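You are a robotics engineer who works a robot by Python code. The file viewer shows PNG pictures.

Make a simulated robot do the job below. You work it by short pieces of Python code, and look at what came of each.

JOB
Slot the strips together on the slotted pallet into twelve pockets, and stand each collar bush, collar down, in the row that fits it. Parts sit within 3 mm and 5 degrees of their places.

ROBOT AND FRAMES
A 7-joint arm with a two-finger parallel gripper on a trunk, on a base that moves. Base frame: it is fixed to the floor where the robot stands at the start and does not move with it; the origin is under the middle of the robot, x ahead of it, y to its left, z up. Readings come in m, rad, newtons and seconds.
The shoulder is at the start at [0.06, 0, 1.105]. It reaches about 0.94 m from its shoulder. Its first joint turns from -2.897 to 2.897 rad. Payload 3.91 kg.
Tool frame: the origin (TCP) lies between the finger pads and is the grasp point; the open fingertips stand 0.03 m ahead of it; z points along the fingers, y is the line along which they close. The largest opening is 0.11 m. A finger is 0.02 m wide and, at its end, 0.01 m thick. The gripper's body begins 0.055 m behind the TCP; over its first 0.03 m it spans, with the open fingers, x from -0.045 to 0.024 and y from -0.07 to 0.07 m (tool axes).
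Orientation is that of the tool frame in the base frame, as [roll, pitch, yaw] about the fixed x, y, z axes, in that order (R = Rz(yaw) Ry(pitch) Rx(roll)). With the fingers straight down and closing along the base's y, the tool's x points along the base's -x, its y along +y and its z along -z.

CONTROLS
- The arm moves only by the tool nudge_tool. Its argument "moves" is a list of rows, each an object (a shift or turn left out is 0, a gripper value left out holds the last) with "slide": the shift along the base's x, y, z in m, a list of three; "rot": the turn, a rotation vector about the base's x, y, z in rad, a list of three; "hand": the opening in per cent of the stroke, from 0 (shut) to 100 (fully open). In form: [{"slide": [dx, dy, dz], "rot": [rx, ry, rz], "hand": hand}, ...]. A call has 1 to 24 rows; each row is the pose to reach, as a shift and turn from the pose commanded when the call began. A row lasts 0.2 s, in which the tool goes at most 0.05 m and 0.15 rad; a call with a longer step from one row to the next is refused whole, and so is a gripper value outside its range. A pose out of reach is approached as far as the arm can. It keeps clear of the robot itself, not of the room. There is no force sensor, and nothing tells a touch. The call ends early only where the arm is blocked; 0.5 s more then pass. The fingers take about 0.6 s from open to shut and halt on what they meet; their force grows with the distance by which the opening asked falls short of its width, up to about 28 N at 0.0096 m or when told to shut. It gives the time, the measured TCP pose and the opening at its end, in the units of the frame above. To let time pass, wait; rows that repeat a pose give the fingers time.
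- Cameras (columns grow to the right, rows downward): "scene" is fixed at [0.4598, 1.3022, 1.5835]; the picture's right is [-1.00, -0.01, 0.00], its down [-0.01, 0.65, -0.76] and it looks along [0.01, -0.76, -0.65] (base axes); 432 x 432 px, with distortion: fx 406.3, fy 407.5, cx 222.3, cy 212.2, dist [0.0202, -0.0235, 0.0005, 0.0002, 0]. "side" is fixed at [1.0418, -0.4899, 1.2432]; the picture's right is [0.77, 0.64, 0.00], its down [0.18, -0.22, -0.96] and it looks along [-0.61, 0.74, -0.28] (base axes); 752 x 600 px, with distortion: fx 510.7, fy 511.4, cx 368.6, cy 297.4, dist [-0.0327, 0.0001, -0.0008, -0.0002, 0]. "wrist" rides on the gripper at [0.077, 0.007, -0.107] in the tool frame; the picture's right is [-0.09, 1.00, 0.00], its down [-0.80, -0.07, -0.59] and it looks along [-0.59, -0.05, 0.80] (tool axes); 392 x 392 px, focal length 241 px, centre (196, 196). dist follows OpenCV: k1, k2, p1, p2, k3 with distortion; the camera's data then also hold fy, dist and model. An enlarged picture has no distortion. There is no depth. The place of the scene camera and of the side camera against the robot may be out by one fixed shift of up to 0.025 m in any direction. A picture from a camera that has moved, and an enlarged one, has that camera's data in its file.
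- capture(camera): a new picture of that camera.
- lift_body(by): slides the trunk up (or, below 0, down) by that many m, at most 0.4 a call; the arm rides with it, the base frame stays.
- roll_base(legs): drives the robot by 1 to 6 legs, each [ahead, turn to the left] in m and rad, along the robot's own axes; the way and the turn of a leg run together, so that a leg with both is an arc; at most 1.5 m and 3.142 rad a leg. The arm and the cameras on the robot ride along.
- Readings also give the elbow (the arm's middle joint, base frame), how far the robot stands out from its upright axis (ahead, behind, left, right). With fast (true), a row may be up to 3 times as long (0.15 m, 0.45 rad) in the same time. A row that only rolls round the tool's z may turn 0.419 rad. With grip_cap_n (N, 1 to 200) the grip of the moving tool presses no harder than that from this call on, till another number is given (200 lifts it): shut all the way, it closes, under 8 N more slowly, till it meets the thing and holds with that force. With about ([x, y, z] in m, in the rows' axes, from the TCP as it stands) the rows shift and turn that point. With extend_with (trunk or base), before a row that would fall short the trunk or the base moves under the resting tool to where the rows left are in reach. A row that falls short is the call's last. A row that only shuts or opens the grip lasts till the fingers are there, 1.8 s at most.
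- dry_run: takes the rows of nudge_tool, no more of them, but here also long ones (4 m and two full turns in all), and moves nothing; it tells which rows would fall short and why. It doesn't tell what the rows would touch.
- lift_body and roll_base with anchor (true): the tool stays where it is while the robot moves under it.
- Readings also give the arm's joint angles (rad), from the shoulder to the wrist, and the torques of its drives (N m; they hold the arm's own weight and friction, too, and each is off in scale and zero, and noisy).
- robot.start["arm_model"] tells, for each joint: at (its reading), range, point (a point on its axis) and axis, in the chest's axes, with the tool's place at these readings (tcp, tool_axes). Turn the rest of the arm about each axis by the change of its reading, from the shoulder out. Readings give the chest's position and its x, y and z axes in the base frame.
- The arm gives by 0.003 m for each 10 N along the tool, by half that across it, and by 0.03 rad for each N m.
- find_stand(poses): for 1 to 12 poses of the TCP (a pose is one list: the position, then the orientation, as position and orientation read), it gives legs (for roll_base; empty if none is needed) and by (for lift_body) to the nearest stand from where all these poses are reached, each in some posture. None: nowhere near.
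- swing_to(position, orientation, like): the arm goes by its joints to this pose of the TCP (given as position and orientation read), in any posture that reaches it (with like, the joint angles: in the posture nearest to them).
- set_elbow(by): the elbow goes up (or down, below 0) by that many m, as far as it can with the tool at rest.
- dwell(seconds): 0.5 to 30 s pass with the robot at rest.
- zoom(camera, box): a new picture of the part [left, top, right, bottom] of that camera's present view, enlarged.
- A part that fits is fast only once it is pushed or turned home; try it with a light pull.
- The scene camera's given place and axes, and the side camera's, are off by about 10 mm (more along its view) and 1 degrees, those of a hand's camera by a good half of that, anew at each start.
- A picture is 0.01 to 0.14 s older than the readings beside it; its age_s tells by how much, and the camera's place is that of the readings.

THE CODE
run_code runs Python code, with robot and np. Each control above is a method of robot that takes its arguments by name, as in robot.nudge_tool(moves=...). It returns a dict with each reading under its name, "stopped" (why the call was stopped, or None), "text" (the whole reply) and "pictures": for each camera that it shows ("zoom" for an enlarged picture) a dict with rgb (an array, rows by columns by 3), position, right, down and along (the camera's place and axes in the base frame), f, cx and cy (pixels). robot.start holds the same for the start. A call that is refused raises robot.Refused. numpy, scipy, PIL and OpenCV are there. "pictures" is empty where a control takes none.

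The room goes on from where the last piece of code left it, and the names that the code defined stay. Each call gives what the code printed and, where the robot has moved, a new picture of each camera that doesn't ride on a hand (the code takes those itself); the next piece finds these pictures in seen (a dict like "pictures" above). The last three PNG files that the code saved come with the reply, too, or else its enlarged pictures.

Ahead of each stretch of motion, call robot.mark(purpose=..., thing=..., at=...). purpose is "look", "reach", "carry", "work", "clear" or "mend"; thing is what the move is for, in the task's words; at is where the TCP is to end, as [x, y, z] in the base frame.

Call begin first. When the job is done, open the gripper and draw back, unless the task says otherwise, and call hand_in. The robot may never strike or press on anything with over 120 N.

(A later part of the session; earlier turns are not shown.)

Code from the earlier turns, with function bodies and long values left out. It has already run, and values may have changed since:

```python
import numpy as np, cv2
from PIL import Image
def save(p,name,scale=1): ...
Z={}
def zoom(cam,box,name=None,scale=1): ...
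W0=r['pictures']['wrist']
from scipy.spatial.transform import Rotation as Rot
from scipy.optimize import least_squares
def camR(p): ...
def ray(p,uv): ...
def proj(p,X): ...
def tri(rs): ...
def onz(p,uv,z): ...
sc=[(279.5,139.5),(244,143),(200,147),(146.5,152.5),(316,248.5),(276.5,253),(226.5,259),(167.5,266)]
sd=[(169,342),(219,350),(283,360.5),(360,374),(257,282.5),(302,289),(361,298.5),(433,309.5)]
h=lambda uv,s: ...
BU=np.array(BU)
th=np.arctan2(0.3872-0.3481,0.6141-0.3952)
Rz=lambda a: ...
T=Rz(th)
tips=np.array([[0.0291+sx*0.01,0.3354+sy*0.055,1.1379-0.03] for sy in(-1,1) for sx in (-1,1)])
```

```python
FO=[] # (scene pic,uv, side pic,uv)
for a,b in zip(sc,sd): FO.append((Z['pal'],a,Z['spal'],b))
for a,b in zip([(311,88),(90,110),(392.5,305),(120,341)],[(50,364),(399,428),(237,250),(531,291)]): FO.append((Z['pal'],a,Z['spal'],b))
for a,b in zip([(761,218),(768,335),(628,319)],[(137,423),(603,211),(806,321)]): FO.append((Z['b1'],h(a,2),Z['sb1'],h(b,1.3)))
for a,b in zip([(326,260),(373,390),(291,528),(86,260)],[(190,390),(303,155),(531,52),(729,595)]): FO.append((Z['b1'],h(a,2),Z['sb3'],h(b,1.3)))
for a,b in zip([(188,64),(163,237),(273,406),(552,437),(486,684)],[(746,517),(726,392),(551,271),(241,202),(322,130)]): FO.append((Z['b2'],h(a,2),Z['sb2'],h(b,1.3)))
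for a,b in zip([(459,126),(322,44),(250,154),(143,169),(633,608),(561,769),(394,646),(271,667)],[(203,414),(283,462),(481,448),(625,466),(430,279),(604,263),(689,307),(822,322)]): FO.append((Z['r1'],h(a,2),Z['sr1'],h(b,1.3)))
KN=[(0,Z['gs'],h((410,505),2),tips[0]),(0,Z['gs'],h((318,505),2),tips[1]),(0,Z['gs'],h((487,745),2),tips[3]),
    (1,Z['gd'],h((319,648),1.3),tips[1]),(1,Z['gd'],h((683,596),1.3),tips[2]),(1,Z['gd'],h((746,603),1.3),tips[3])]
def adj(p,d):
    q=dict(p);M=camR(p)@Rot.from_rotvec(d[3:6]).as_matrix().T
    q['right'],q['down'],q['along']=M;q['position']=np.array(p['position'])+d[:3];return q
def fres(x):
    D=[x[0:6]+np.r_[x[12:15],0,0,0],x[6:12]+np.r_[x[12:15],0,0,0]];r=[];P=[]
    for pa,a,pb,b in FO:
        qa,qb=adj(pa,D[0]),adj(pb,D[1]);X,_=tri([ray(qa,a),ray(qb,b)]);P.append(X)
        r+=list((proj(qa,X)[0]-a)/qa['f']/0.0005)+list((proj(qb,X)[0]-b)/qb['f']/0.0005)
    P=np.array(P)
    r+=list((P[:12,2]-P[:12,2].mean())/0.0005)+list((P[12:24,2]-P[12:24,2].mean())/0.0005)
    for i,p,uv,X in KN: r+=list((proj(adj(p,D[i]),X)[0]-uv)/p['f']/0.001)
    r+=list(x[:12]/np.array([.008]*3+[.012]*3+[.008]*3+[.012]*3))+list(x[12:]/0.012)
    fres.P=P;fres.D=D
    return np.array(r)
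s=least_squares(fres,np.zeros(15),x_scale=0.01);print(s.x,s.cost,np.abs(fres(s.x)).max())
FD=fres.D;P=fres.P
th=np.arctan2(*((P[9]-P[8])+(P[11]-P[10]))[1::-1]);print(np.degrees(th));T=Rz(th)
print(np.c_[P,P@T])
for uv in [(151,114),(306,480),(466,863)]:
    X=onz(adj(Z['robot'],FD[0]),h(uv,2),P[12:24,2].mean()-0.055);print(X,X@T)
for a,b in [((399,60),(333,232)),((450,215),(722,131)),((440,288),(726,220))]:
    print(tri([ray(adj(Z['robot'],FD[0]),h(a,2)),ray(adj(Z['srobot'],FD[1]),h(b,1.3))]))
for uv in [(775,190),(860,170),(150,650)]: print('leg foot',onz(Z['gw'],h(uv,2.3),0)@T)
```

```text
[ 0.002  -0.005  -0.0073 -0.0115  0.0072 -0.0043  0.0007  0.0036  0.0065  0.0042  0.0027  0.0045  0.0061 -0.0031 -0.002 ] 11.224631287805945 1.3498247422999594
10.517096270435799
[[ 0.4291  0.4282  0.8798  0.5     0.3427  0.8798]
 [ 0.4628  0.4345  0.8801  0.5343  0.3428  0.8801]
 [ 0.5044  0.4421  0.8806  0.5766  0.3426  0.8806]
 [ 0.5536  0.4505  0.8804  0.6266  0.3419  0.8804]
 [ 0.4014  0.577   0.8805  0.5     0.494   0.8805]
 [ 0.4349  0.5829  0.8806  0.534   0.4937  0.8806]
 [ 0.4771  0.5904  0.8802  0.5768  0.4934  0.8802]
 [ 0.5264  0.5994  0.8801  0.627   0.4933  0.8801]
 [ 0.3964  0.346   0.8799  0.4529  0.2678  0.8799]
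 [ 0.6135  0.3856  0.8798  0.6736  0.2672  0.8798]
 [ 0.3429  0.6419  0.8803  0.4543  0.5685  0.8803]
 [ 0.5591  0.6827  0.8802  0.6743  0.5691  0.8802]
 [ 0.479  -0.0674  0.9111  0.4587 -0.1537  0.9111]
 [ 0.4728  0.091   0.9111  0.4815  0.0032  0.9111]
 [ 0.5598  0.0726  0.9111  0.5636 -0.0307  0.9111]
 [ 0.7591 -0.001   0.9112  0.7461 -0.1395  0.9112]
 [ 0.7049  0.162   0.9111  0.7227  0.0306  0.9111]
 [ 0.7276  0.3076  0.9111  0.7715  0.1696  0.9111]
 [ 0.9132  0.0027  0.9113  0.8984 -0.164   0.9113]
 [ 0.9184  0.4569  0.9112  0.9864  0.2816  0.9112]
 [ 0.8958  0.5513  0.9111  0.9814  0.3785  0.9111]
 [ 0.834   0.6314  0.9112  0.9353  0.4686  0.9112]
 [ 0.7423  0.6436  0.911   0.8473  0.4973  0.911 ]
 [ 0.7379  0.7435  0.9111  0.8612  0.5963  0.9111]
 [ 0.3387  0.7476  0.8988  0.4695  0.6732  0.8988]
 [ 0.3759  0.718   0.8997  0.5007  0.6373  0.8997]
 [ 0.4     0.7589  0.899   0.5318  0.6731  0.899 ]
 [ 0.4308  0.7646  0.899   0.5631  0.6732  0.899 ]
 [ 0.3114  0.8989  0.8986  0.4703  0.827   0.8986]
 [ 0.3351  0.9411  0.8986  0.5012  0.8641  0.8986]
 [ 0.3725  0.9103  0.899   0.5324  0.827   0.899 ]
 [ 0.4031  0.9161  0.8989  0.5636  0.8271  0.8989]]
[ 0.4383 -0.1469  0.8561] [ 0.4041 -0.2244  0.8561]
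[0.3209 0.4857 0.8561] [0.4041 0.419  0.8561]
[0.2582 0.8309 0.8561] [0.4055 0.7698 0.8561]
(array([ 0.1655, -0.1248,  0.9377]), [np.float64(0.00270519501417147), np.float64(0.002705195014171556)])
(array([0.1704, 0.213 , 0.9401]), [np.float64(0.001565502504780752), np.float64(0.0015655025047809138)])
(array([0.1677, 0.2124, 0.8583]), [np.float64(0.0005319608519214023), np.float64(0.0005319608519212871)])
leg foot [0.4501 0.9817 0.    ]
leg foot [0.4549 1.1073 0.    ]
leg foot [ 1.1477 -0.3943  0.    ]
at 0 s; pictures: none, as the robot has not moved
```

```python
AM=robot.start['arm_model']
q0=np.array(AM['at']);AP=np.array(AM['point']);AA=np.array(AM['axis']);AA/=np.linalg.norm(AA,axis=1)[:,None]
RNG=np.array(AM['range']);tcp0=np.array(AM['tcp']);TA=np.array(AM['tool_axes']).T
def fk(q,allp=False):
    R=np.eye(3);t=np.zeros(3);pts=[]
    for i in range(7):
        pts.append(R@AP[i]+t)
        Ri=Rot.from_rotvec(AA[i]*(q[i]-q0[i])).as_matrix()
        t=R@(AP[i]-Ri@AP[i])+t;R=R@Ri
    if allp: return np.array(pts)
    return R@tcp0+t,R@TA
def ik(p,R,qi):
    def f(q):
        a,b=fk(q);return np.r_[(a-p)*100,Rot.from_matrix(b@R.T).as_rotvec()*30,0.1*q[2]]
    s=least_squares(f,np.clip(qi,RNG[:,0]+1e-3,RNG[:,1]-1e-3),bounds=(RNG[:,0],RNG[:,1]));return s.x,np.linalg.norm(s.fun[:6])/100
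RD=np.diag([-1.,1,-1])
def Rt(yaw,tilt=0): return Rz(yaw)@Rot.from_euler('y',-tilt).as_matrix()@RD   # tilt>0: fingers point forward
print(Rt(0,0.3)[:,2])
for d in (0.2,0.24,0.28,0.32,0.5,0.66,0.70,0.72,0.73,0.74,0.76):
    q,e=ik(np.array([0.06+d,0,0.92-1.105]),RD,np.array([0,0.5,0,1.5,0,1,0]));print(d,q,round(e,4))
for yaw in (-np.pi/2,np.pi/2,np.pi):
    q,e=ik(np.array([0.36,0.2,0.92-1.105]),Rt(yaw),np.array([0,0.5,0,1.5,0,1,0]));print(yaw,q,round(e,4))
```

```text
[ 0.2955  0.     -0.9553]
0.2 [ 1.187   1.3342  1.5616  2.5656 -1.3253  1.3951  1.3418] 0.0666
0.24 [ 1.1593  1.0306  1.4201  2.5656 -1.3014  1.063   1.2763] 0.0335
0.28 [ 0.0399  0.3198  0.0441  2.5656 -0.0553  0.2581  0.0554] 0.0006
0.32 [-0.0009  0.3729  0.      2.4479 -0.0007  0.321   0.0015] 0.0
0.5 [-0.0006  0.654   0.      1.8499 -0.0003  0.6379  0.0008] 0.0
0.66 [-0.0005  1.0091 -0.      1.111  -0.0001  1.0216  0.0005] 0.0
0.7 [-0.0005  1.1519 -0.      0.8149 -0.0001  1.1749  0.0005] 0.0
0.72 [-0.0004  1.2589 -0.      0.5928 -0.      1.29    0.0004] 0.0
0.73 [-0.0004  1.3492 -0.      0.4052 -0.      1.3874  0.0004] 0.0
0.74 [-0.0037  1.4446 -0.0333  0.2071  0.0331  1.4803 -0.0032] 0.0053
0.76 [-0.0107  1.4458 -0.1043  0.2071  0.1043  1.449  -0.0108] 0.0218
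-1.5707963267948966 [-0.5887  0.431  -0.      2.3222 -0.0004  0.3887  2.1599] 0.0
1.5707963267948966 [-0.5886  0.4309  0.      2.3223 -0.0004  0.3887 -0.9818] 0.0
3.141592653589793 [-1.2287  0.5524 -0.7402  2.3223  0.7799  0.5272  3.002 ] 0.0
at 0 s; pictures: none, as the robot has not moved
```

```python
def legs_end(legs):
    x=np.zeros(2);a=-th;mx=0
    for d,t in legs:
        for k in range(50):
            x=x+d/50*np.array([np.cos(a+t/100),np.sin(a+t/100)]);a+=t/50
            for c in [(0.172,-0.127),(0.172,0.216)]: mx=max(mx,(x+Rz(a)[:2,:2]@c)[0])
    return x,a,mx
def f(x): return legs_end([[0,x[0]+th],[x[1],0],[0.125*x[0],-x[0]]])[0]-[0.195,0.23]
x=least_squares(f,[1.0,0.2]).x
legs=[[0,float(x[0]+th)],[float(x[1]),0],[float(0.125*x[0]),float(-x[0])]]
print(legs,legs_end(legs))
robot.mark(purpose='reach',thing='first white strip',at=[float(v) for v in T@np.array([0.224,0.565,1.138])])
r=robot.roll_base(legs=legs);print(r['text']);print(r['pictures'].keys())
print(np.r_[r['robot x, y, heading'][:2],0]@T, np.array(r['position'])@T)
r2=robot.capture(camera='wrist');W1=r2['pictures']['wrist'];save(W1,'a.png',2);print(r2.keys());print({k:v for k,v in W1.items() if k!='rgb'})
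```

```text
[[0, 1.2772184520876761], [0.18282191808964493, 0], [0.13670756180241944, -1.0936604944193555]] (array([0.195, 0.23 ]), np.float64(-1.033895191682177e-15), np.float64(0.3670025444988452))
t: 7.3
position: [0.121, 0.6006, 1.1381]
orientation: [-3.14, 0.0, -2.961]
opening: 0.11
joint angles: [-1.635, -0.058, 0.026, 2.155, 0.002, 1.044, 1.66]
joint torques: [-0.25, -7.28, 0.13, -8.09, -0.05, 0.01, 0.05]
elbow: [0.2097, 0.2906, 1.4888]
trunk travel left (down, up): [-0.55, 0.06]
robot x, y, heading: [0.1487, 0.2641, 0.179]
stands out: [0.258, 0.259, 0.406, 0.258]
chest position: [0.1512, 0.2655, 1.1048]
chest axes: [[0.9839, 0.1786, -0.0003], [-0.1786, 0.9839, -0.0002], [0.0003, 0.0002, 1.0]]
dict_keys([])
[0.1944 0.2325 0.    ] [0.2286 0.5684 1.1381]
dict_keys(['stopped', 'text', 'taken', 'pictures'])
{'position': array([0.0434, 0.5914, 1.2449]), 'right': array([-0.0895,  0.996 ,  0.0001]), 'down': array([0.8009, 0.0718, 0.5945]), 'along': array([ 0.5921,  0.0533, -0.8041]), 'f': 241.4, 'cx': 196.0, 'cy': 196.0, 'age_s': 0.044}
at 7 s; pictures: scene, side, a.png
```

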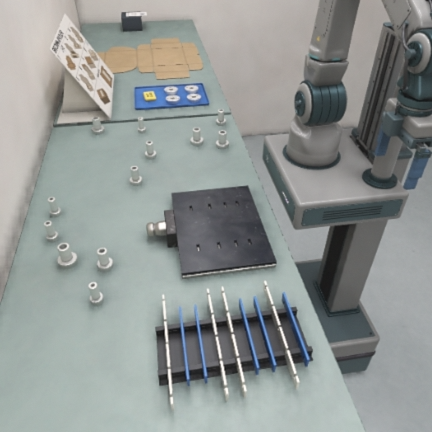

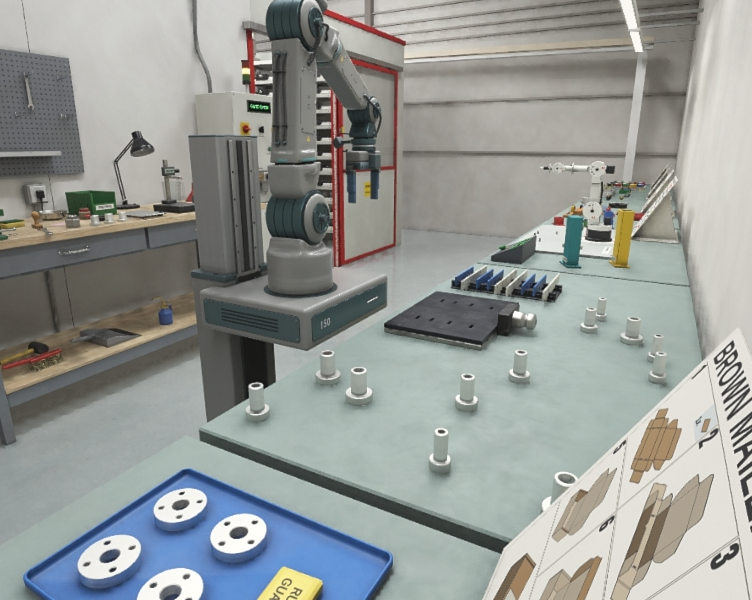

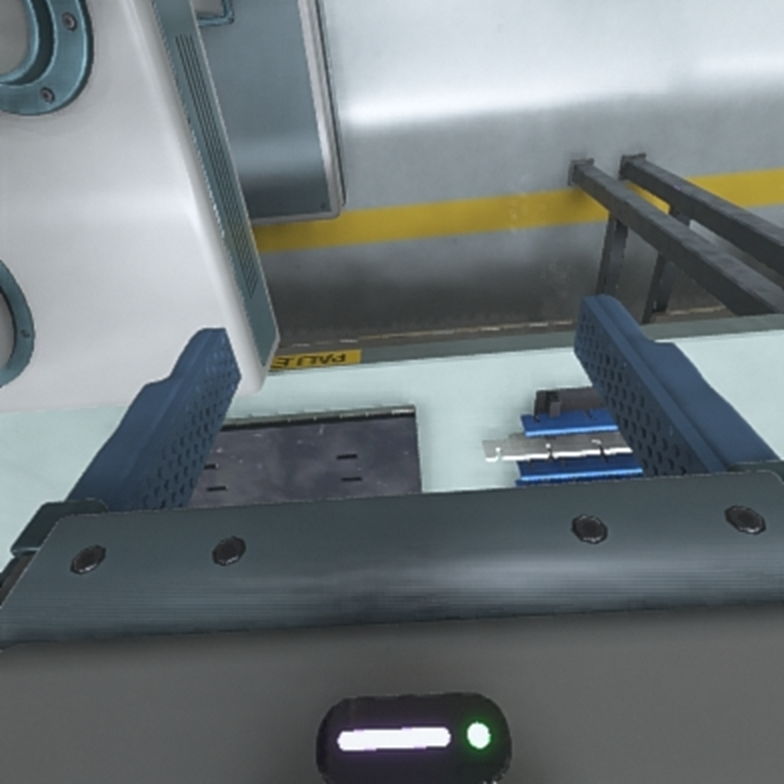

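```python
import pickle,time
from scipy.spatial.transform import Slerp
from scipy.ndimage import map_coordinates,gaussian_filter,gaussian_filter1d
class S_: pass
S=S_()
S.p=np.array([0.1204,0.6003,1.138])@T; S.R=Rt(0.1796-th); S.hand=100.; S.log=[]; S.views=[]
def rdpose(r): return np.array(r['position'])@T, T.T@Rot.from_euler('xyz',r['orientation']).as_matrix()
def mark(purpose,thing,p): robot.mark(purpose=purpose,thing=thing,at=[round(float(v),4) for v in T@np.array(p,float)])
def mkrows(poses):
    rows=[]
    for p,R,hd in poses:
        rows.append({'slide':[float(v) for v in T@(p-S.p)],'rot':[float(v) for v in T@Rot.from_matrix(R@S.R.T).as_rotvec()],'hand':float(np.clip(hd,0,100))})
    return rows
def send(poses,quiet=False,**kw):
    r=robot.nudge_tool(moves=mkrows(poses),**kw)
    S.p,S.R,S.hand=np.array(poses[-1][0],float),poses[-1][1],poses[-1][2];S.r=r
    p,R=rdpose(r);S.log.append((S.p.copy(),S.R.copy(),r))
    if not quiet or r['stopped']: print('t',r['t'],'n',len(poses),'cmd',S.p,'err mm',np.round((p-S.p)*1e3,1),'mrad',np.round(Rot.from_matrix(R@S.R.T).as_rotvec()*1e3,1),'open',r['opening'],'q',np.round(r['joint angles'],2),'trunk',r['trunk travel left (down, up)'],'STOP' if r['stopped'] else '',r['stopped'] or '')
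    if r['stopped']: print(r['text']); raise RuntimeError('stopped')
    return r
def plan(wps,vmax=0.042,wmax=0.135,acc=0.018,blend=0.03,vend=0.004,vs=None):
    """wps: list of (p,R,hand); corners rounded; ramped speed. vs: optional speed cap per segment"""
    W=[(S.p,S.R,S.hand)]+[(np.array(p,float),R,hd) for p,R,hd in wps]
    Ps=np.array([w[0] for w in W]);n=len(W)
    L=np.array([max(np.linalg.norm(Ps[i+1]-Ps[i]),Rot.from_matrix(W[i+1][1]@W[i][1].T).magnitude()*vmax/wmax,1e-5) for i in range(n-1)])
    s=np.r_[0,np.cumsum(L)];sl=Slerp(s,Rot.from_matrix([w[1] for w in W]))
    g=np.linspace(0,s[-1],2001);Pg=np.c_[[np.interp(g,s,Ps[:,k]) for k in range(3)]].T
    for i in range(1,n-1):
        b=min(blend,L[i-1]/2,L[i]/2);m=(g>s[i]-b)&(g<s[i]+b);t=((g[m]-s[i]+b)/(2*b))[:,None]
        A=Ps[i]+(Ps[i-1]-Ps[i])*b/L[i-1];B=Ps[i]+(Ps[i+1]-Ps[i])*b/L[i]
        Pg[m]=(1-t)**2*A+2*t*(1-t)*Ps[i]+t**2*B
    v=np.full(len(g),vmax)
    if vs is not None:
        for i in range(n-1): v[(g>=s[i])&(g<=s[i+1])]=np.minimum(v[(g>=s[i])&(g<=s[i+1])],vs[i] or vmax)
    v[0]=min(v[0],vend);v[-1]=min(v[-1],vend);ds=g[1]
    for i in range(1,len(g)): v[i]=min(v[i],np.sqrt(v[i-1]**2+2*acc*ds))
    for i in range(len(g)-2,-1,-1): v[i]=min(v[i],np.sqrt(v[i+1]**2+2*acc*ds))
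    tt=np.r_[0,np.cumsum(ds*2/(v[1:]+v[:-1]))];N=max(1,int(np.ceil(tt[-1]-1e-6)))
    sk=np.clip(np.interp(np.arange(1,N+1)*tt[-1]/N,tt,g),0,s[-1])
    out=[(np.array([np.interp(x,g,Pg[:,k]) for k in range(3)]),sl(x).as_matrix(),float(np.interp(x,s,[w[2] for w in W]))) for x in sk]
    out[-1]=W[-1];return out
def go(wps,quiet=False,kw={},**k):
    ps=plan(wps,**k)
    while len(ps)>24:
        send(ps[:24],quiet=True,**kw);ps=ps[24:]
    return send(ps,quiet=quiet,**kw)
def mosaic(s=3,box=(0,0,392,262),cam='wrist'):
    size={'wrist':(392,392),'scene':(432,432),'side':(752,600)}[cam]
    w,hh=size[0]/s,size[1]/s
    nx=int(np.ceil((box[2]-box[0])/w-0.02));ny=int(np.ceil((box[3]-box[1])/hh-0.02))
    xs=np.linspace(box[0],box[2]-w,nx) if nx>1 else [box[0]];ys=np.linspace(box[1],box[3]-hh,ny) if ny>1 else [box[1]]
    out=None
    for y in ys:
        for x in xs:
            p=robot.zoom(camera=cam,box=[float(x),float(y),float(x+w),float(y+hh)])['pictures']['zoom']
            if out is None:
                out=dict(p);out['rgb']=np.zeros((int(round((max(ys)+hh-box[1])*s)),int(round((max(xs)+w-box[0])*s)),3),np.uint8)
            k=out['f']/p['f'];M=np.array([[k,0,out['cx']-.5-k*(p['cx']-.5)],[0,k,out['cy']-.5-k*(p['cy']-.5)]])
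            sz=out['rgb'].shape[1::-1]
            im=cv2.warpAffine(p['rgb'],M,sz,flags=cv2.INTER_CUBIC,borderMode=cv2.BORDER_REPLICATE)
            mk=cv2.warpAffine(np.ones(p['rgb'].shape[:2],np.uint8),M,sz,flags=cv2.INTER_NEAREST)>0
            out['rgb'][mk]=im[mk]
    out['cx']-=.5;out['cy']-=.5;return out
def look(name=None,s=4,box=(0,0,392,294),show=0.6):
    v=mosaic(s,box);v['cp']=S.p.copy();v['cR']=S.R.copy();v['rd']=getattr(S,'r',None);S.views.append(v)
    if name: save(v,name,show)
    return v
S.r=r
V0=look()
mark('reach','first white strip',[0.501,0.75,0.915])
go([([0.43,0.63,1.07],Rt(0.3),45)])
t0=time.time();V1=look('a.png',show=0.8);print(time.time()-t0,V1['rgb'].shape,V1['f'],V1['cx'],V1['cy'])
```

```text
t 9.5 n 8 cmd [0.43 0.63 1.07] err mm [ 1.  -1.   0.7] mrad [-1.8  3.6  3. ] open 0.0489 q [-1.28  0.26 -0.14  1.97  0.05  0.91  0.81] trunk [-0.55, 0.06]  
5.18658971786499 (1176, 1568, 3) 965.6 783.5 783.5
at 10 s; pictures: scene, side, a.png
```

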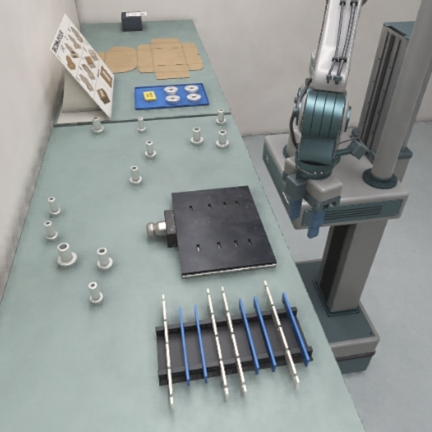

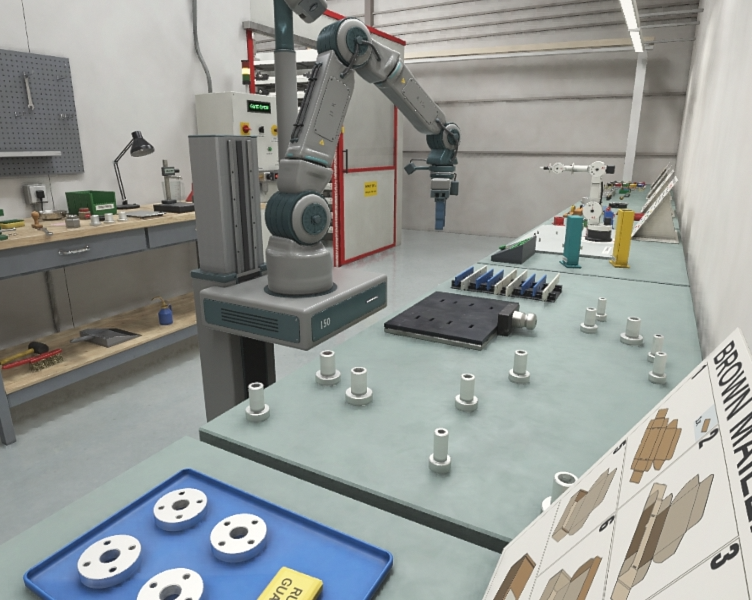

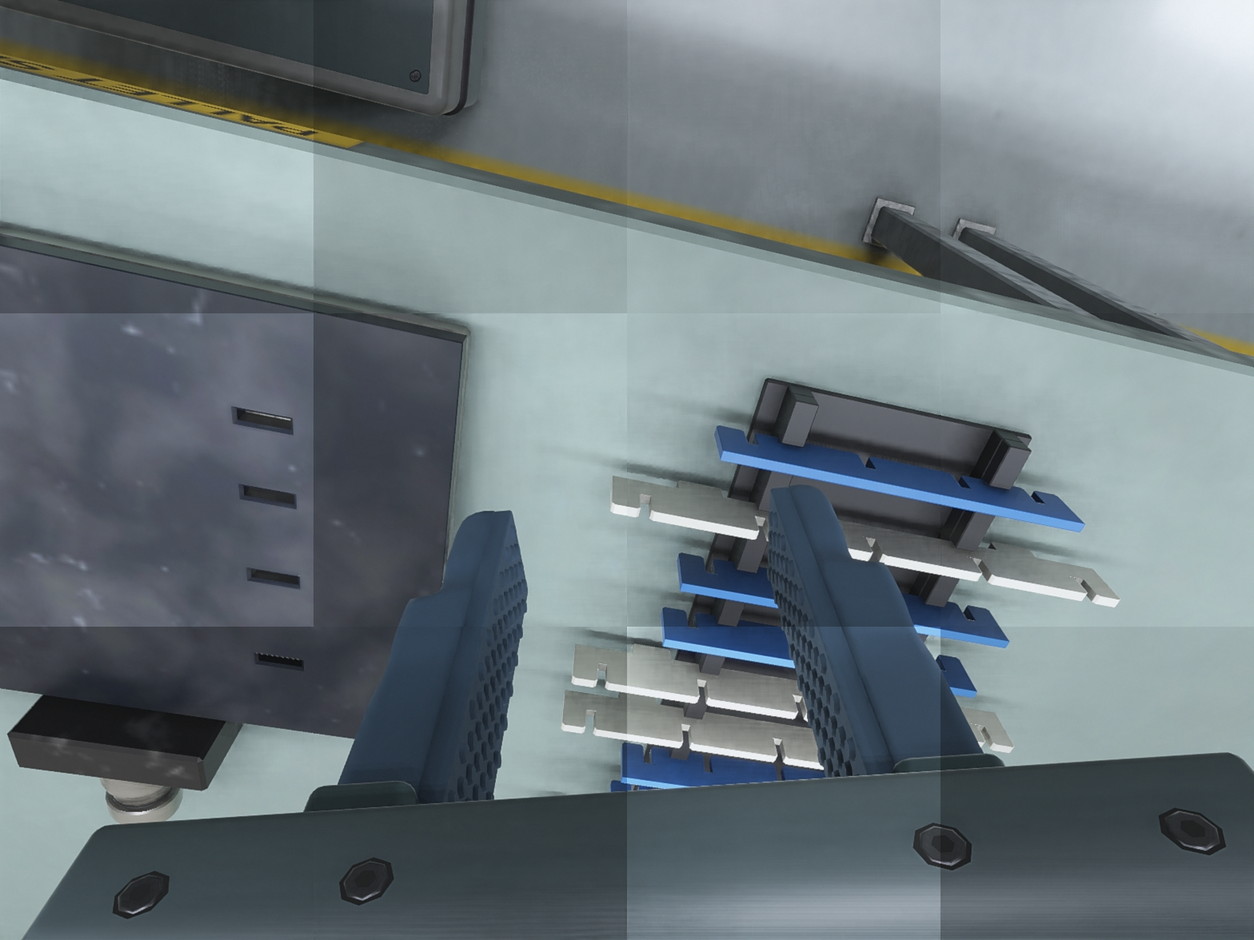

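```python
def mosaic(s=3,box=(0,0,392,262),cam='wrist'):
    size={'wrist':(392,392),'scene':(432,432),'side':(752,600)}[cam]
    w,hh=size[0]/s,size[1]/s
    nx=int(np.ceil((box[2]-box[0])/w-0.02));ny=int(np.ceil((box[3]-box[1])/hh-0.02))
    xs=np.linspace(box[0],box[2]-w,nx) if nx>1 else [box[0]];ys=np.linspace(box[1],box[3]-hh,ny) if ny>1 else [box[1]]
    base=robot.capture(camera=cam)['pictures'][cam]['rgb']
    out=None
    for y in ys:
        for x in xs:
            p=robot.zoom(camera=cam,box=[float(x),float(y),float(x+w),float(y+hh)])['pictures']['zoom']
            if out is None:
                out=dict(p);H,Wd=int(round((max(ys)+hh-box[1])*s)),int(round((max(xs)+w-box[0])*s))
                acc=np.zeros((H,Wd,3));wt=np.zeros((H,Wd))
            k=out['f']/p['f'];M=np.array([[k,0,out['cx']-.5-k*(p['cx']-.5)],[0,k,out['cy']-.5-k*(p['cy']-.5)]])
            t=p['rgb'].astype(np.float32);ref=base[int(y):int(y+hh),int(x):int(x+w)].astype(np.float32)
            t=t*(ref.mean((0,1))/t.mean((0,1)))
            a,b=t.shape[:2];m=np.minimum.outer(np.minimum(np.arange(a),np.arange(a)[::-1])+1,np.minimum(np.arange(b),np.arange(b)[::-1])+1).astype(np.float32)
            im=cv2.warpAffine(t,M,(Wd,H),flags=cv2.INTER_CUBIC,borderMode=cv2.BORDER_REPLICATE);mk=cv2.warpAffine(m,M,(Wd,H))
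            acc+=im*mk[...,None];wt+=mk
    out['rgb']=np.clip(acc/np.maximum(wt,1e-6)[...,None],0,255).astype(np.uint8)
    out['cx']-=.5;out['cy']-=.5;return out
def look(name=None,s=4,box=(0,0,392,266),show=0.6):
    v=mosaic(s,box);v['cp']=S.p.copy();v['cR']=S.R.copy();v['rd']=getattr(S,'r',None);v['box']=box;v['s']=s;S.views.append(v)
    if name: save(v,name,show)
    return v
V1b=look()
go([([0.501,0.75,0.975],Rt(np.pi/2),19)])
V2=look('a.png',show=0.8)
```

```text
t 12.5 n 12 cmd [0.501 0.75  0.975] err mm [ 0.2 -0.3  0.1] mrad [ 4.  -0.6 -0.8] open 0.0208 q [-1.06  0.71  0.11  1.54 -0.09  0.89 -0.37] trunk [-0.55, 0.06]
at 13 s; pictures: scene, side, a.png
```

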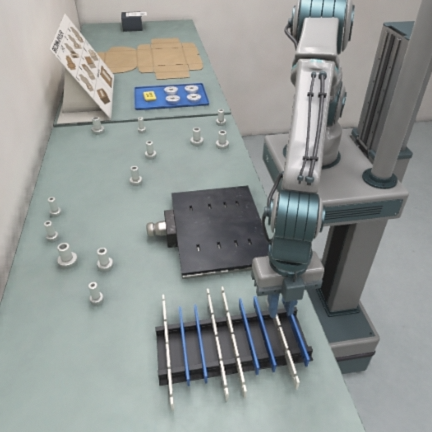

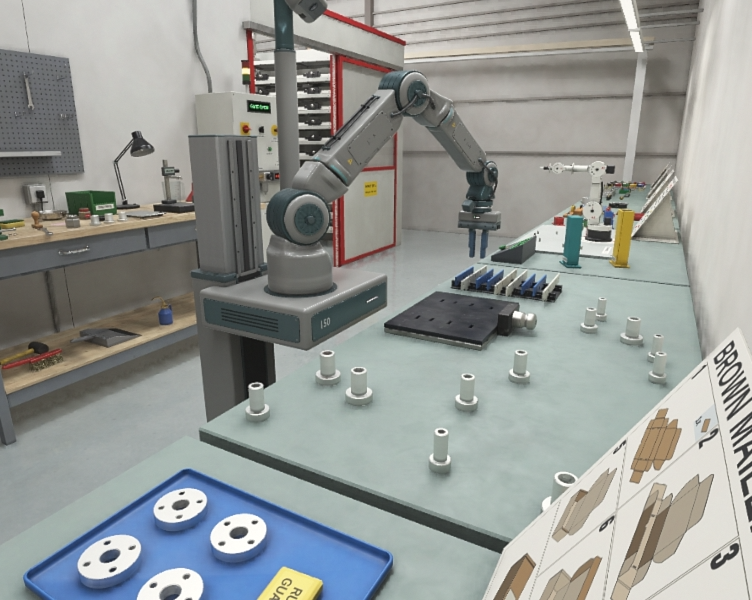

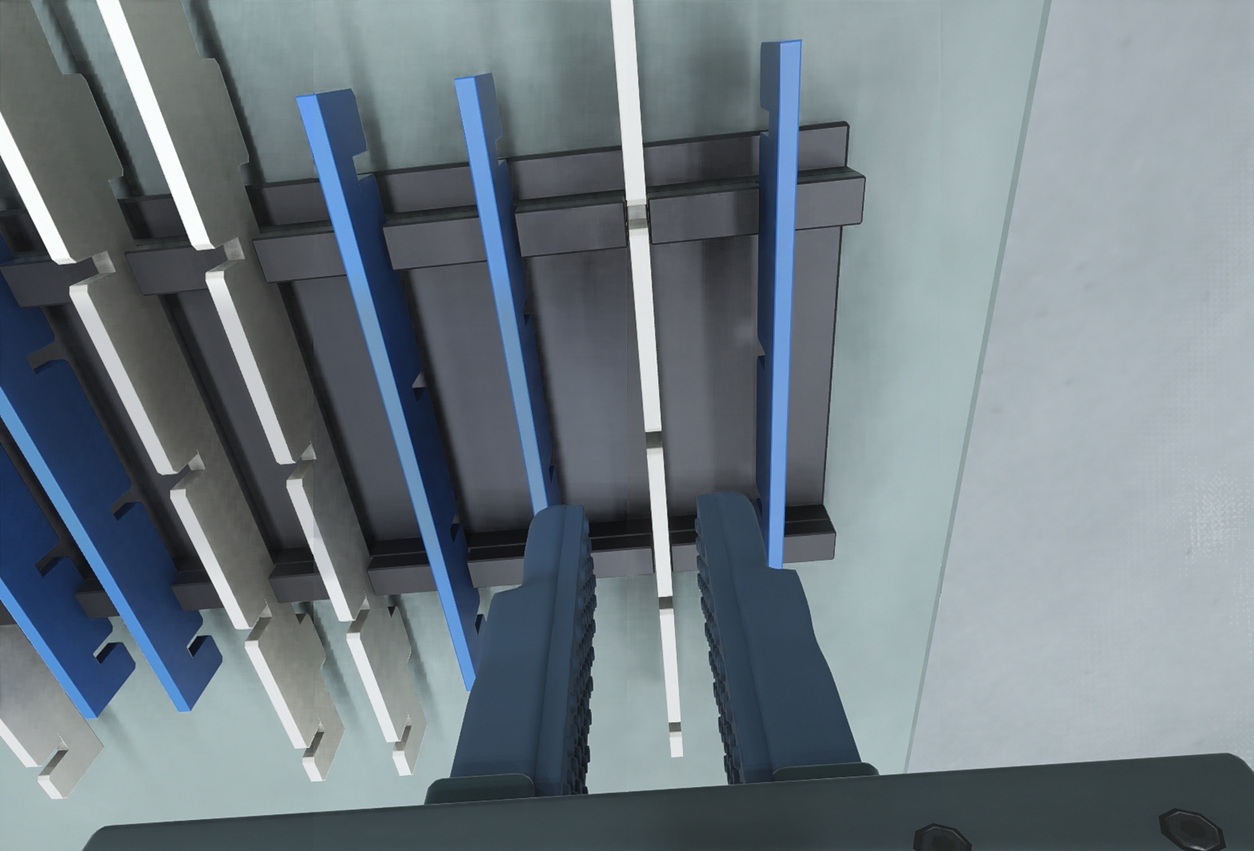

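```python
for v in S.views:
    Rc=v['cR'].T@T.T@camR(v).T;pc=v['cR'].T@(np.array(v['position'])@T-v['cp']);print(pc,Rot.from_matrix(Rc).as_rotvec())
Rs=[T.T.T@v['cR'] for v in S.views]
RC0=Rot.from_matrix([v['cR'].T@T.T@camR(v).T for v in (V0,V1,V2)]).mean().as_matrix();PC0=np.array([0.077,0.007,-0.107])
print(RC0.T)
def crop(v,box,name=None,sc=1,marks=None,lines=None,grid=0):
    x0,y0,x1,y1=[int(b) for b in box];H,W=v['rgb'].shape[:2]
    M=np.array([[sc,0,(-x0+.5)*sc-.5],[0,sc,(-y0+.5)*sc-.5]],float)
    im=cv2.warpAffine(v['rgb'],M,(int((x1-x0)*sc),int((y1-y0)*sc)),flags=cv2.INTER_CUBIC)
    f=lambda q:tuple(int(round(t*16)) for t in np.clip(M@np.r_[q,1],-1e5,1e5))
    if grid:
        for x in range((x0//grid+1)*grid,x1,grid):
            a=int((x-x0+.5)*sc);cv2.line(im,(a,0),(a,6),(255,255,0));cv2.putText(im,str(x),(a-12,18),0,0.35,(255,255,0))
        for y in range((y0//grid+1)*grid,y1,grid):
            a=int((y-y0+.5)*sc);cv2.line(im,(0,a),(6,a),(255,255,0));cv2.putText(im,str(y),(8,a+4),0,0.35,(255,255,0))
    for a,b in (lines or []): cv2.line(im,f(a),f(b),(255,0,0),1,cv2.LINE_AA,4)
    for q in (marks if marks is not None else []): cv2.circle(im,f(q),24,(0,255,0),-1,cv2.LINE_AA,4)
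    if name: Image.fromarray(im).save(name)
    return im
crop(V1b,(250,380,650,860),'a.png',2)
crop(V1b,(660,450,1420,1000),'b.png',1.5)
crop(V2,(500,580,1130,1060),'c.png',2)
```

```text
[ 0.0774  0.005  -0.1069] [-0.4815 -0.5267  1.5988]
[ 0.0767  0.007  -0.108 ] [-0.4789 -0.5227  1.5962]
[ 0.0767  0.007  -0.108 ] [-0.4789 -0.5227  1.5962]
[ 0.0774  0.0058 -0.1071] [-0.4845 -0.5265  1.5978]
[[-0.0884  0.9961 -0.0006]
 [-0.8014 -0.0714 -0.5939]
 [-0.5916 -0.052   0.8045]]
at 13 s; pictures: a.png, b.png, c.png
```

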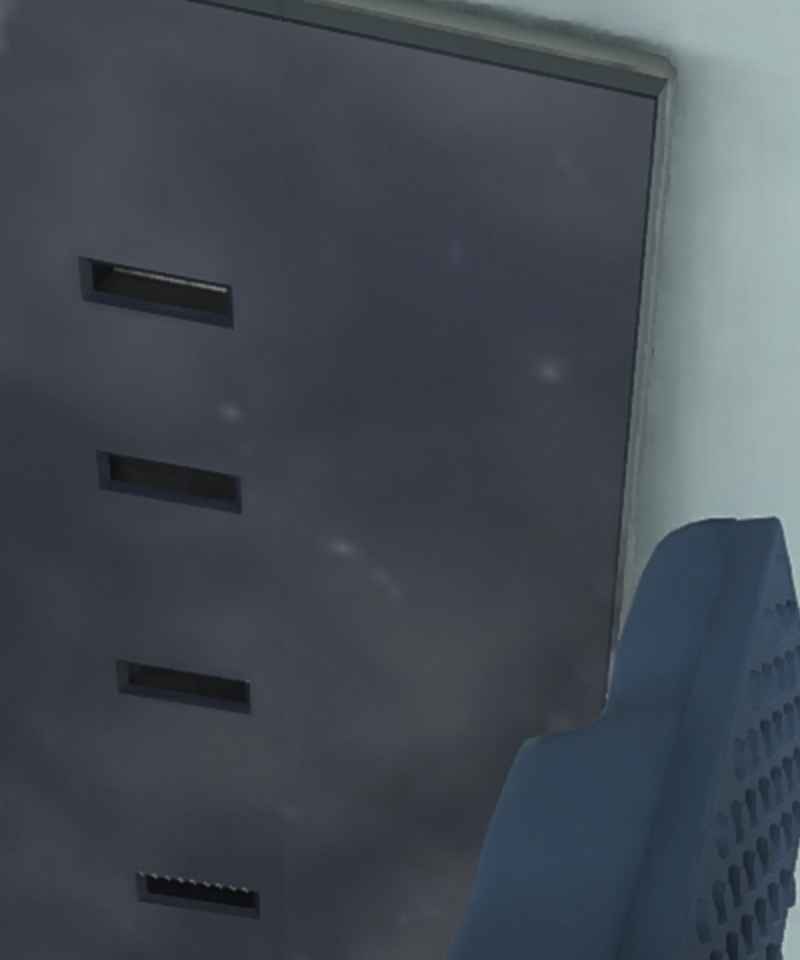

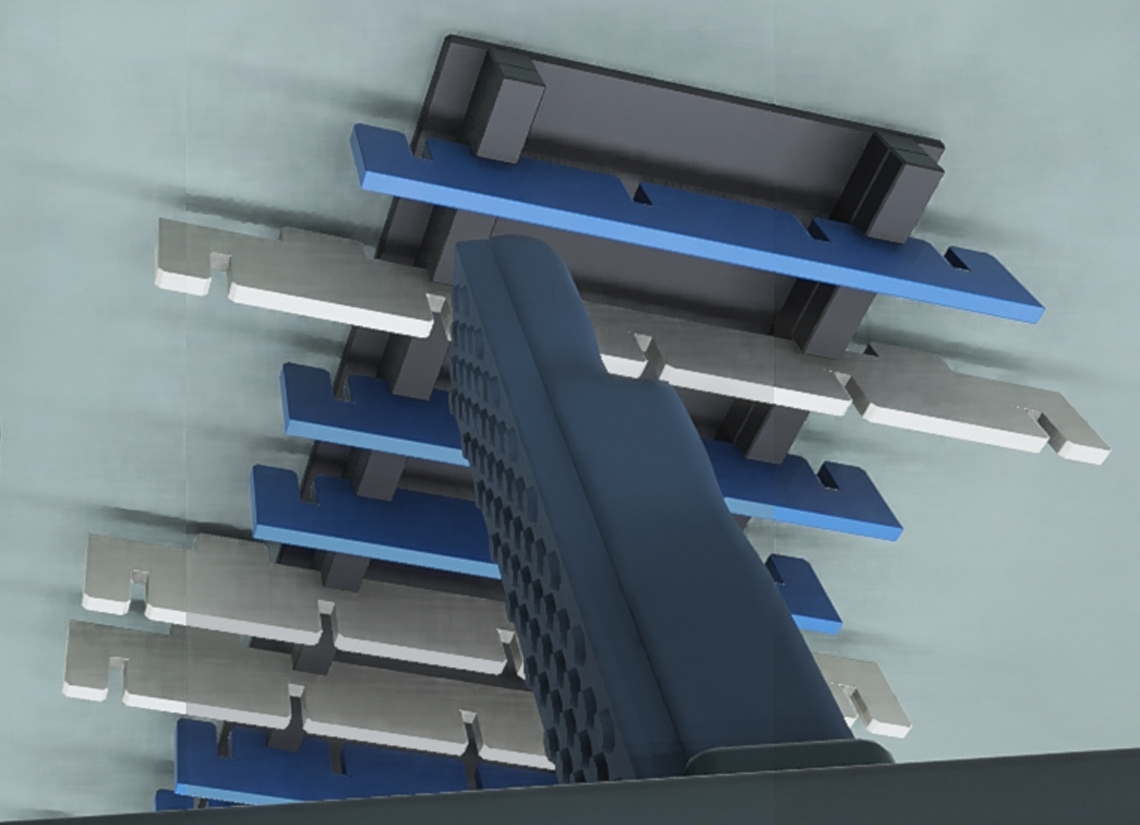

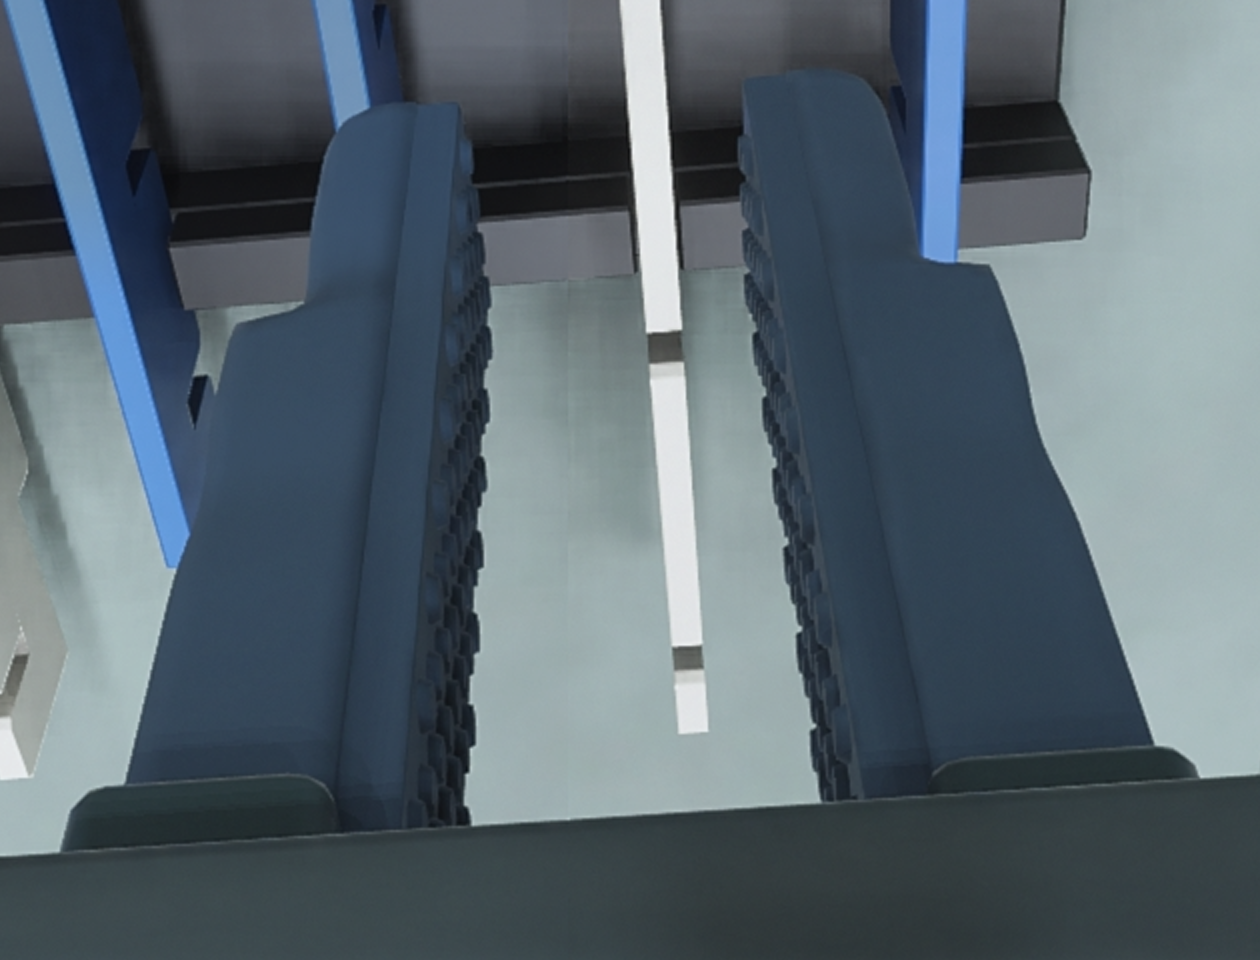

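```python
crop(V0,(100,560,1568,1176),'a.png',0.9)
im=np.vstack([np.hstack([crop(V1,(int(x/.8)-50,int(y/.8)-50,int(x/.8)+50,int(y/.8)+50),sc=3) for x,y in [(140,893),(366,880),(942,845),(1191,830)]])]);save(im,'b.png')
print([(int(x/.8)-50,int(y/.8)-50) for x,y in [(140,893),(366,880),(942,845),(1191,830)]])
im=np.hstack([crop(V0,(390,630,510,750),sc=3),crop(V0,(1130,560,1250,680),sc=3),crop(V1b,(560,610,680,730),sc=3),crop(V1b,(930,580,1050,700),sc=3)]);save(im,'c.png')
```

```text
[(125, 1066), (407, 1050), (1127, 1006), (1438, 987)]
at 13 s; pictures: a.png, b.png, c.png
```

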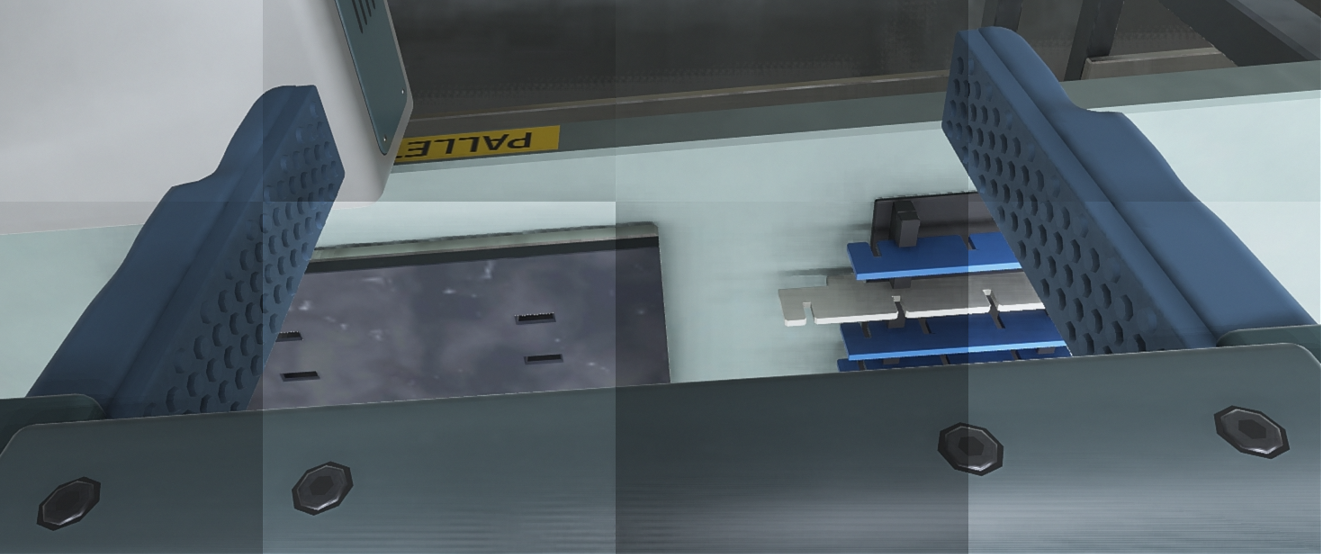

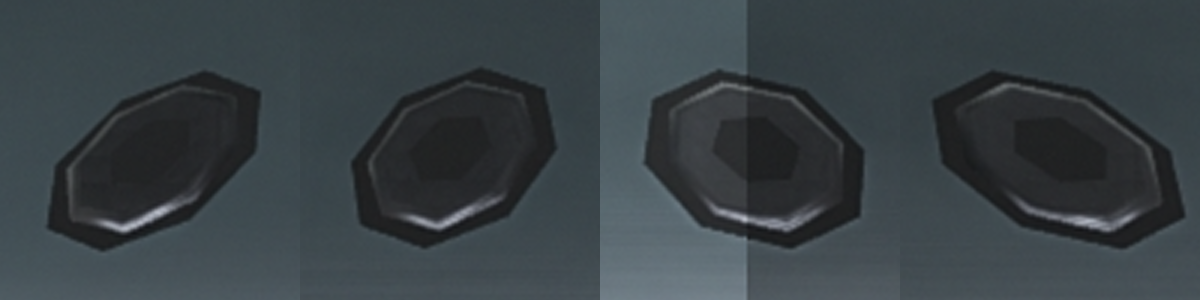

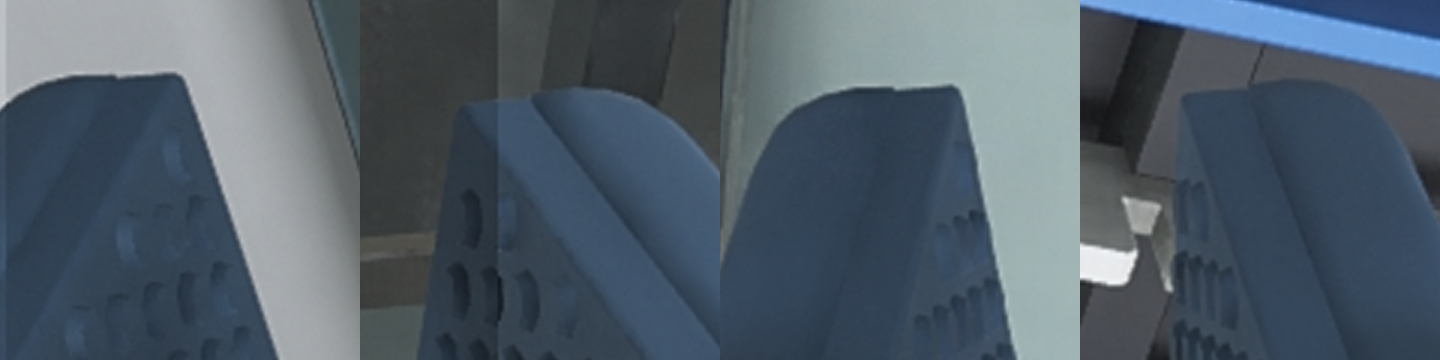

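```python
def unc(uv,org,sc): return (np.array(uv,float)+.5)/sc-.5+np.array(org)
SCR=[unc((154.5,159.75),(125,1066),3),unc((153.5,158),(407,1050),3),unc((155.75,158.25),(1127,1006),3),unc((159,159),(1438,987),3)]
TIP=[(0.11,-1,unc((181,73),(390,630),3)),(0.11,1,unc((103,103),(1130,560),3)),(0.0492,-1,unc((239,86),(560,610),3)),(0.0492,1,unc((102,95),(930,580),3)),(0.0208,-1,unc((459,103),(500,580),2)),(0.0208,1,unc((744,78),(500,580),2))]
TIPB=[(0.11,-1,unc((345,175),(100,560),.9)),(0.11,1,unc((942,125),(100,560),.9))]
BND=[(0.11,-1,unc((118,77),(390,630),3)),(0.11,1,unc((171,95),(1130,560),3)),(0.0492,-1,unc((176,90),(560,610),3)),(0.0492,1,unc((168,89),(930,580),3)),(0.0208,-1,unc((417,103),(500,580),2)),(0.0208,1,unc((786,73),(500,580),2))]
BL=[(0.0208,-1,unc((339,810),(500,580),2)),(0.0208,1,unc((930,790),(500,580),2)),(0.11,1,unc((1215,335),(100,560),.9)),(0.0492,1,unc((682,740),(660,450),1.5))]
K4=dict(f=965.6,cx=783.5,cy=783.5)
def mount(m): return PC0+m[:3], Rot.from_rotvec(m[3:6]).as_matrix()@RC0
def ptool(m,X,K=K4):
    pc,Rc=mount(m);q=(np.atleast_2d(X)-pc)@Rc
    return np.c_[K['cx']+K['f']*q[:,0]/q[:,2],K['cy']+K['f']*q[:,1]/q[:,2]]
def gres(m,g):
    # g: padhalf, dy tip, dy bnd, screw a,b,z , slope
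    r=[]
    for y,uv in zip([-g[3],-g[4],g[4],g[3]],SCR): r+=list((ptool(m,[0.018,y,g[5]+0])[0]+[0,g[7]*1e3]-uv)/0.5)
    for o,s,uv in TIP: r+=list((ptool(m,[g[0],s*(o/2+g[1]),g[8]])[0]-uv)/0.8)
    for o,s,uv in TIPB: r+=list((ptool(m,[-g[0],s*(o/2+g[1]),g[8]])[0]-uv)/1.5)
    for o,s,uv in BND: r+=list((ptool(m,[g[0],s*(o/2+g[2]),g[8]])[0]-uv)/0.8)
    for o,s,uv in BL:
        a,b=ptool(m,[[g[0],s*(o/2+g[2]),0.03],[g[0],s*(o/2+g[2]+g[6]),-0.03]]);d=(b-a)/np.linalg.norm(b-a);r.append((d[0]*(uv-a)[1]-d[1]*(uv-a)[0])/1.5)
    r+=[g[6]/0.0003,g[7]/1e-4,(g[8]-0.0297)/0.0003]
    return r
G0=np.array([0.0095,0.0005,0.003,0.04,0.02,-0.055,0,0,0.0297])
s=least_squares(lambda x:np.r_[gres(x[:6],x[6:]),x[:3]/0.005,x[3:6]/0.01],np.r_[np.zeros(6),G0],x_scale=0.01)
print(s.x,s.cost);print(np.round(s.fun,1));print(np.sqrt(np.diag(np.linalg.inv(s.jac.T@s.jac))))
MNT=s.x[:6];GG=s.x[6:]
def cam(v,m=None,d=None):
    m=MNT if m is None else m;d=v.get('d',np.zeros(6)) if d is None else d
    pc,Rc=mount(m);R=Rot.from_rotvec(d[3:]).as_matrix()@v['cR'];p=v['cp']+d[:3]
    M=(R@Rc).T
    return dict(position=p+R@pc,right=M[0],down=M[1],along=M[2],f=v['f'],cx=v['cx'],cy=v['cy'],M=M)
def pj(c,X):
    q=(np.atleast_2d(X)-c['position'])@c['M'].T
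    return np.c_[c['cx']+c['f']*q[:,0]/q[:,2],c['cy']+c['f']*q[:,1]/q[:,2]]
c1,c2=cam(V1b),cam(V2)
for a,b in [((365,172),(801,40)),((362,188),(780,42)),((1045,309),(784,568)),((288,419),(475,77)),((285,433),(455,79)),((255,527),(316,94)),((252,538),(297,96)),((1109,450),(682,756)),((1103,463),(671,757))]:
    print(tri([ray(c1,unc(a,(660,450),1.5)),ray(c2,unc(b,(0,0),.8))]))
for a in [(79,256),(232,286),(233,327),(81,299),(656,97),(137,872),(259,917)]: print(onz(c1,unc(a,(250,380),2),0.88))
```

```text
[ 0.0009 -0.0037  0.0008 -0.0029  0.0062  0.0033  0.0095  0.0007  0.004   0.0488  0.0268 -0.0613 -0.0003  0.      0.0297] 14.39291154970685
[ 1.5 -0.2 -0.5 -0.8 -0.4  0.5  1.4  0.4 -0.4  0.2 -0.2 -0.3 -0.1 -0.3 -0.3 -0.8 -0.1 -0.9 -0.7 -0.3 -0.6 -1.1  0.7  0.9  0.   0.7 -0.6  0.7 -0.2
  0.3 -0.5 -0.6 -0.4  1.3  0.1  0.5 -2.3 -0.5  1.  -2.2 -1.   0.  -0.   0.2 -0.7  0.2 -0.3  0.6  0.3]
[0.0005 0.0001 0.0005 0.0005 0.0038 0.0007 0.0001 0.0001 0.0001 0.0003 0.0002 0.0005 0.0001 0.0001 0.0003]
(array([0.464 , 0.6715, 0.8981]), [np.float64(1.6048923983654268e-06), np.float64(1.6048923982590157e-06)])
(array([0.4678, 0.6717, 0.8977]), [np.float64(0.00028086479889816065), np.float64(0.00028086479889829076)])
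(array([0.461 , 0.8016, 0.9049]), [np.float64(0.014553132568902805), np.float64(0.014553132568902942)])
(array([0.5269, 0.6715, 0.8956]), [np.float64(2.3353121121762137e-05), np.float64(2.3353121121760264e-05)])
(array([0.5307, 0.6716, 0.8957]), [np.float64(0.00018368896187127484), np.float64(0.00018368896187122004)])
(array([0.5587, 0.6713, 0.8957]), [np.float64(3.7424248332763925e-05), np.float64(3.742424833259814e-05)])
(array([0.5627, 0.6714, 0.895 ]), [np.float64(0.00018233145453894485), np.float64(0.00018233145453912903)])
(array([0.4958, 0.862 , 0.8957]), [np.float64(0.00018029811355948244), np.float64(0.00018029811355945428)])
(array([0.4996, 0.863 , 0.8953]), [np.float64(2.119147529867155e-05), np.float64(2.1191475298799305e-05)])
[0.4925 0.4818 0.88  ]
[0.4926 0.505  0.88  ]
[0.4996 0.5049 0.88  ]
[0.4997 0.4814 0.88  ]
[0.4495 0.5682 0.88  ]
[0.6176 0.482  0.88  ]
[0.6244 0.5048 0.88  ]
at 13 s; pictures: none, as the robot has not moved
```

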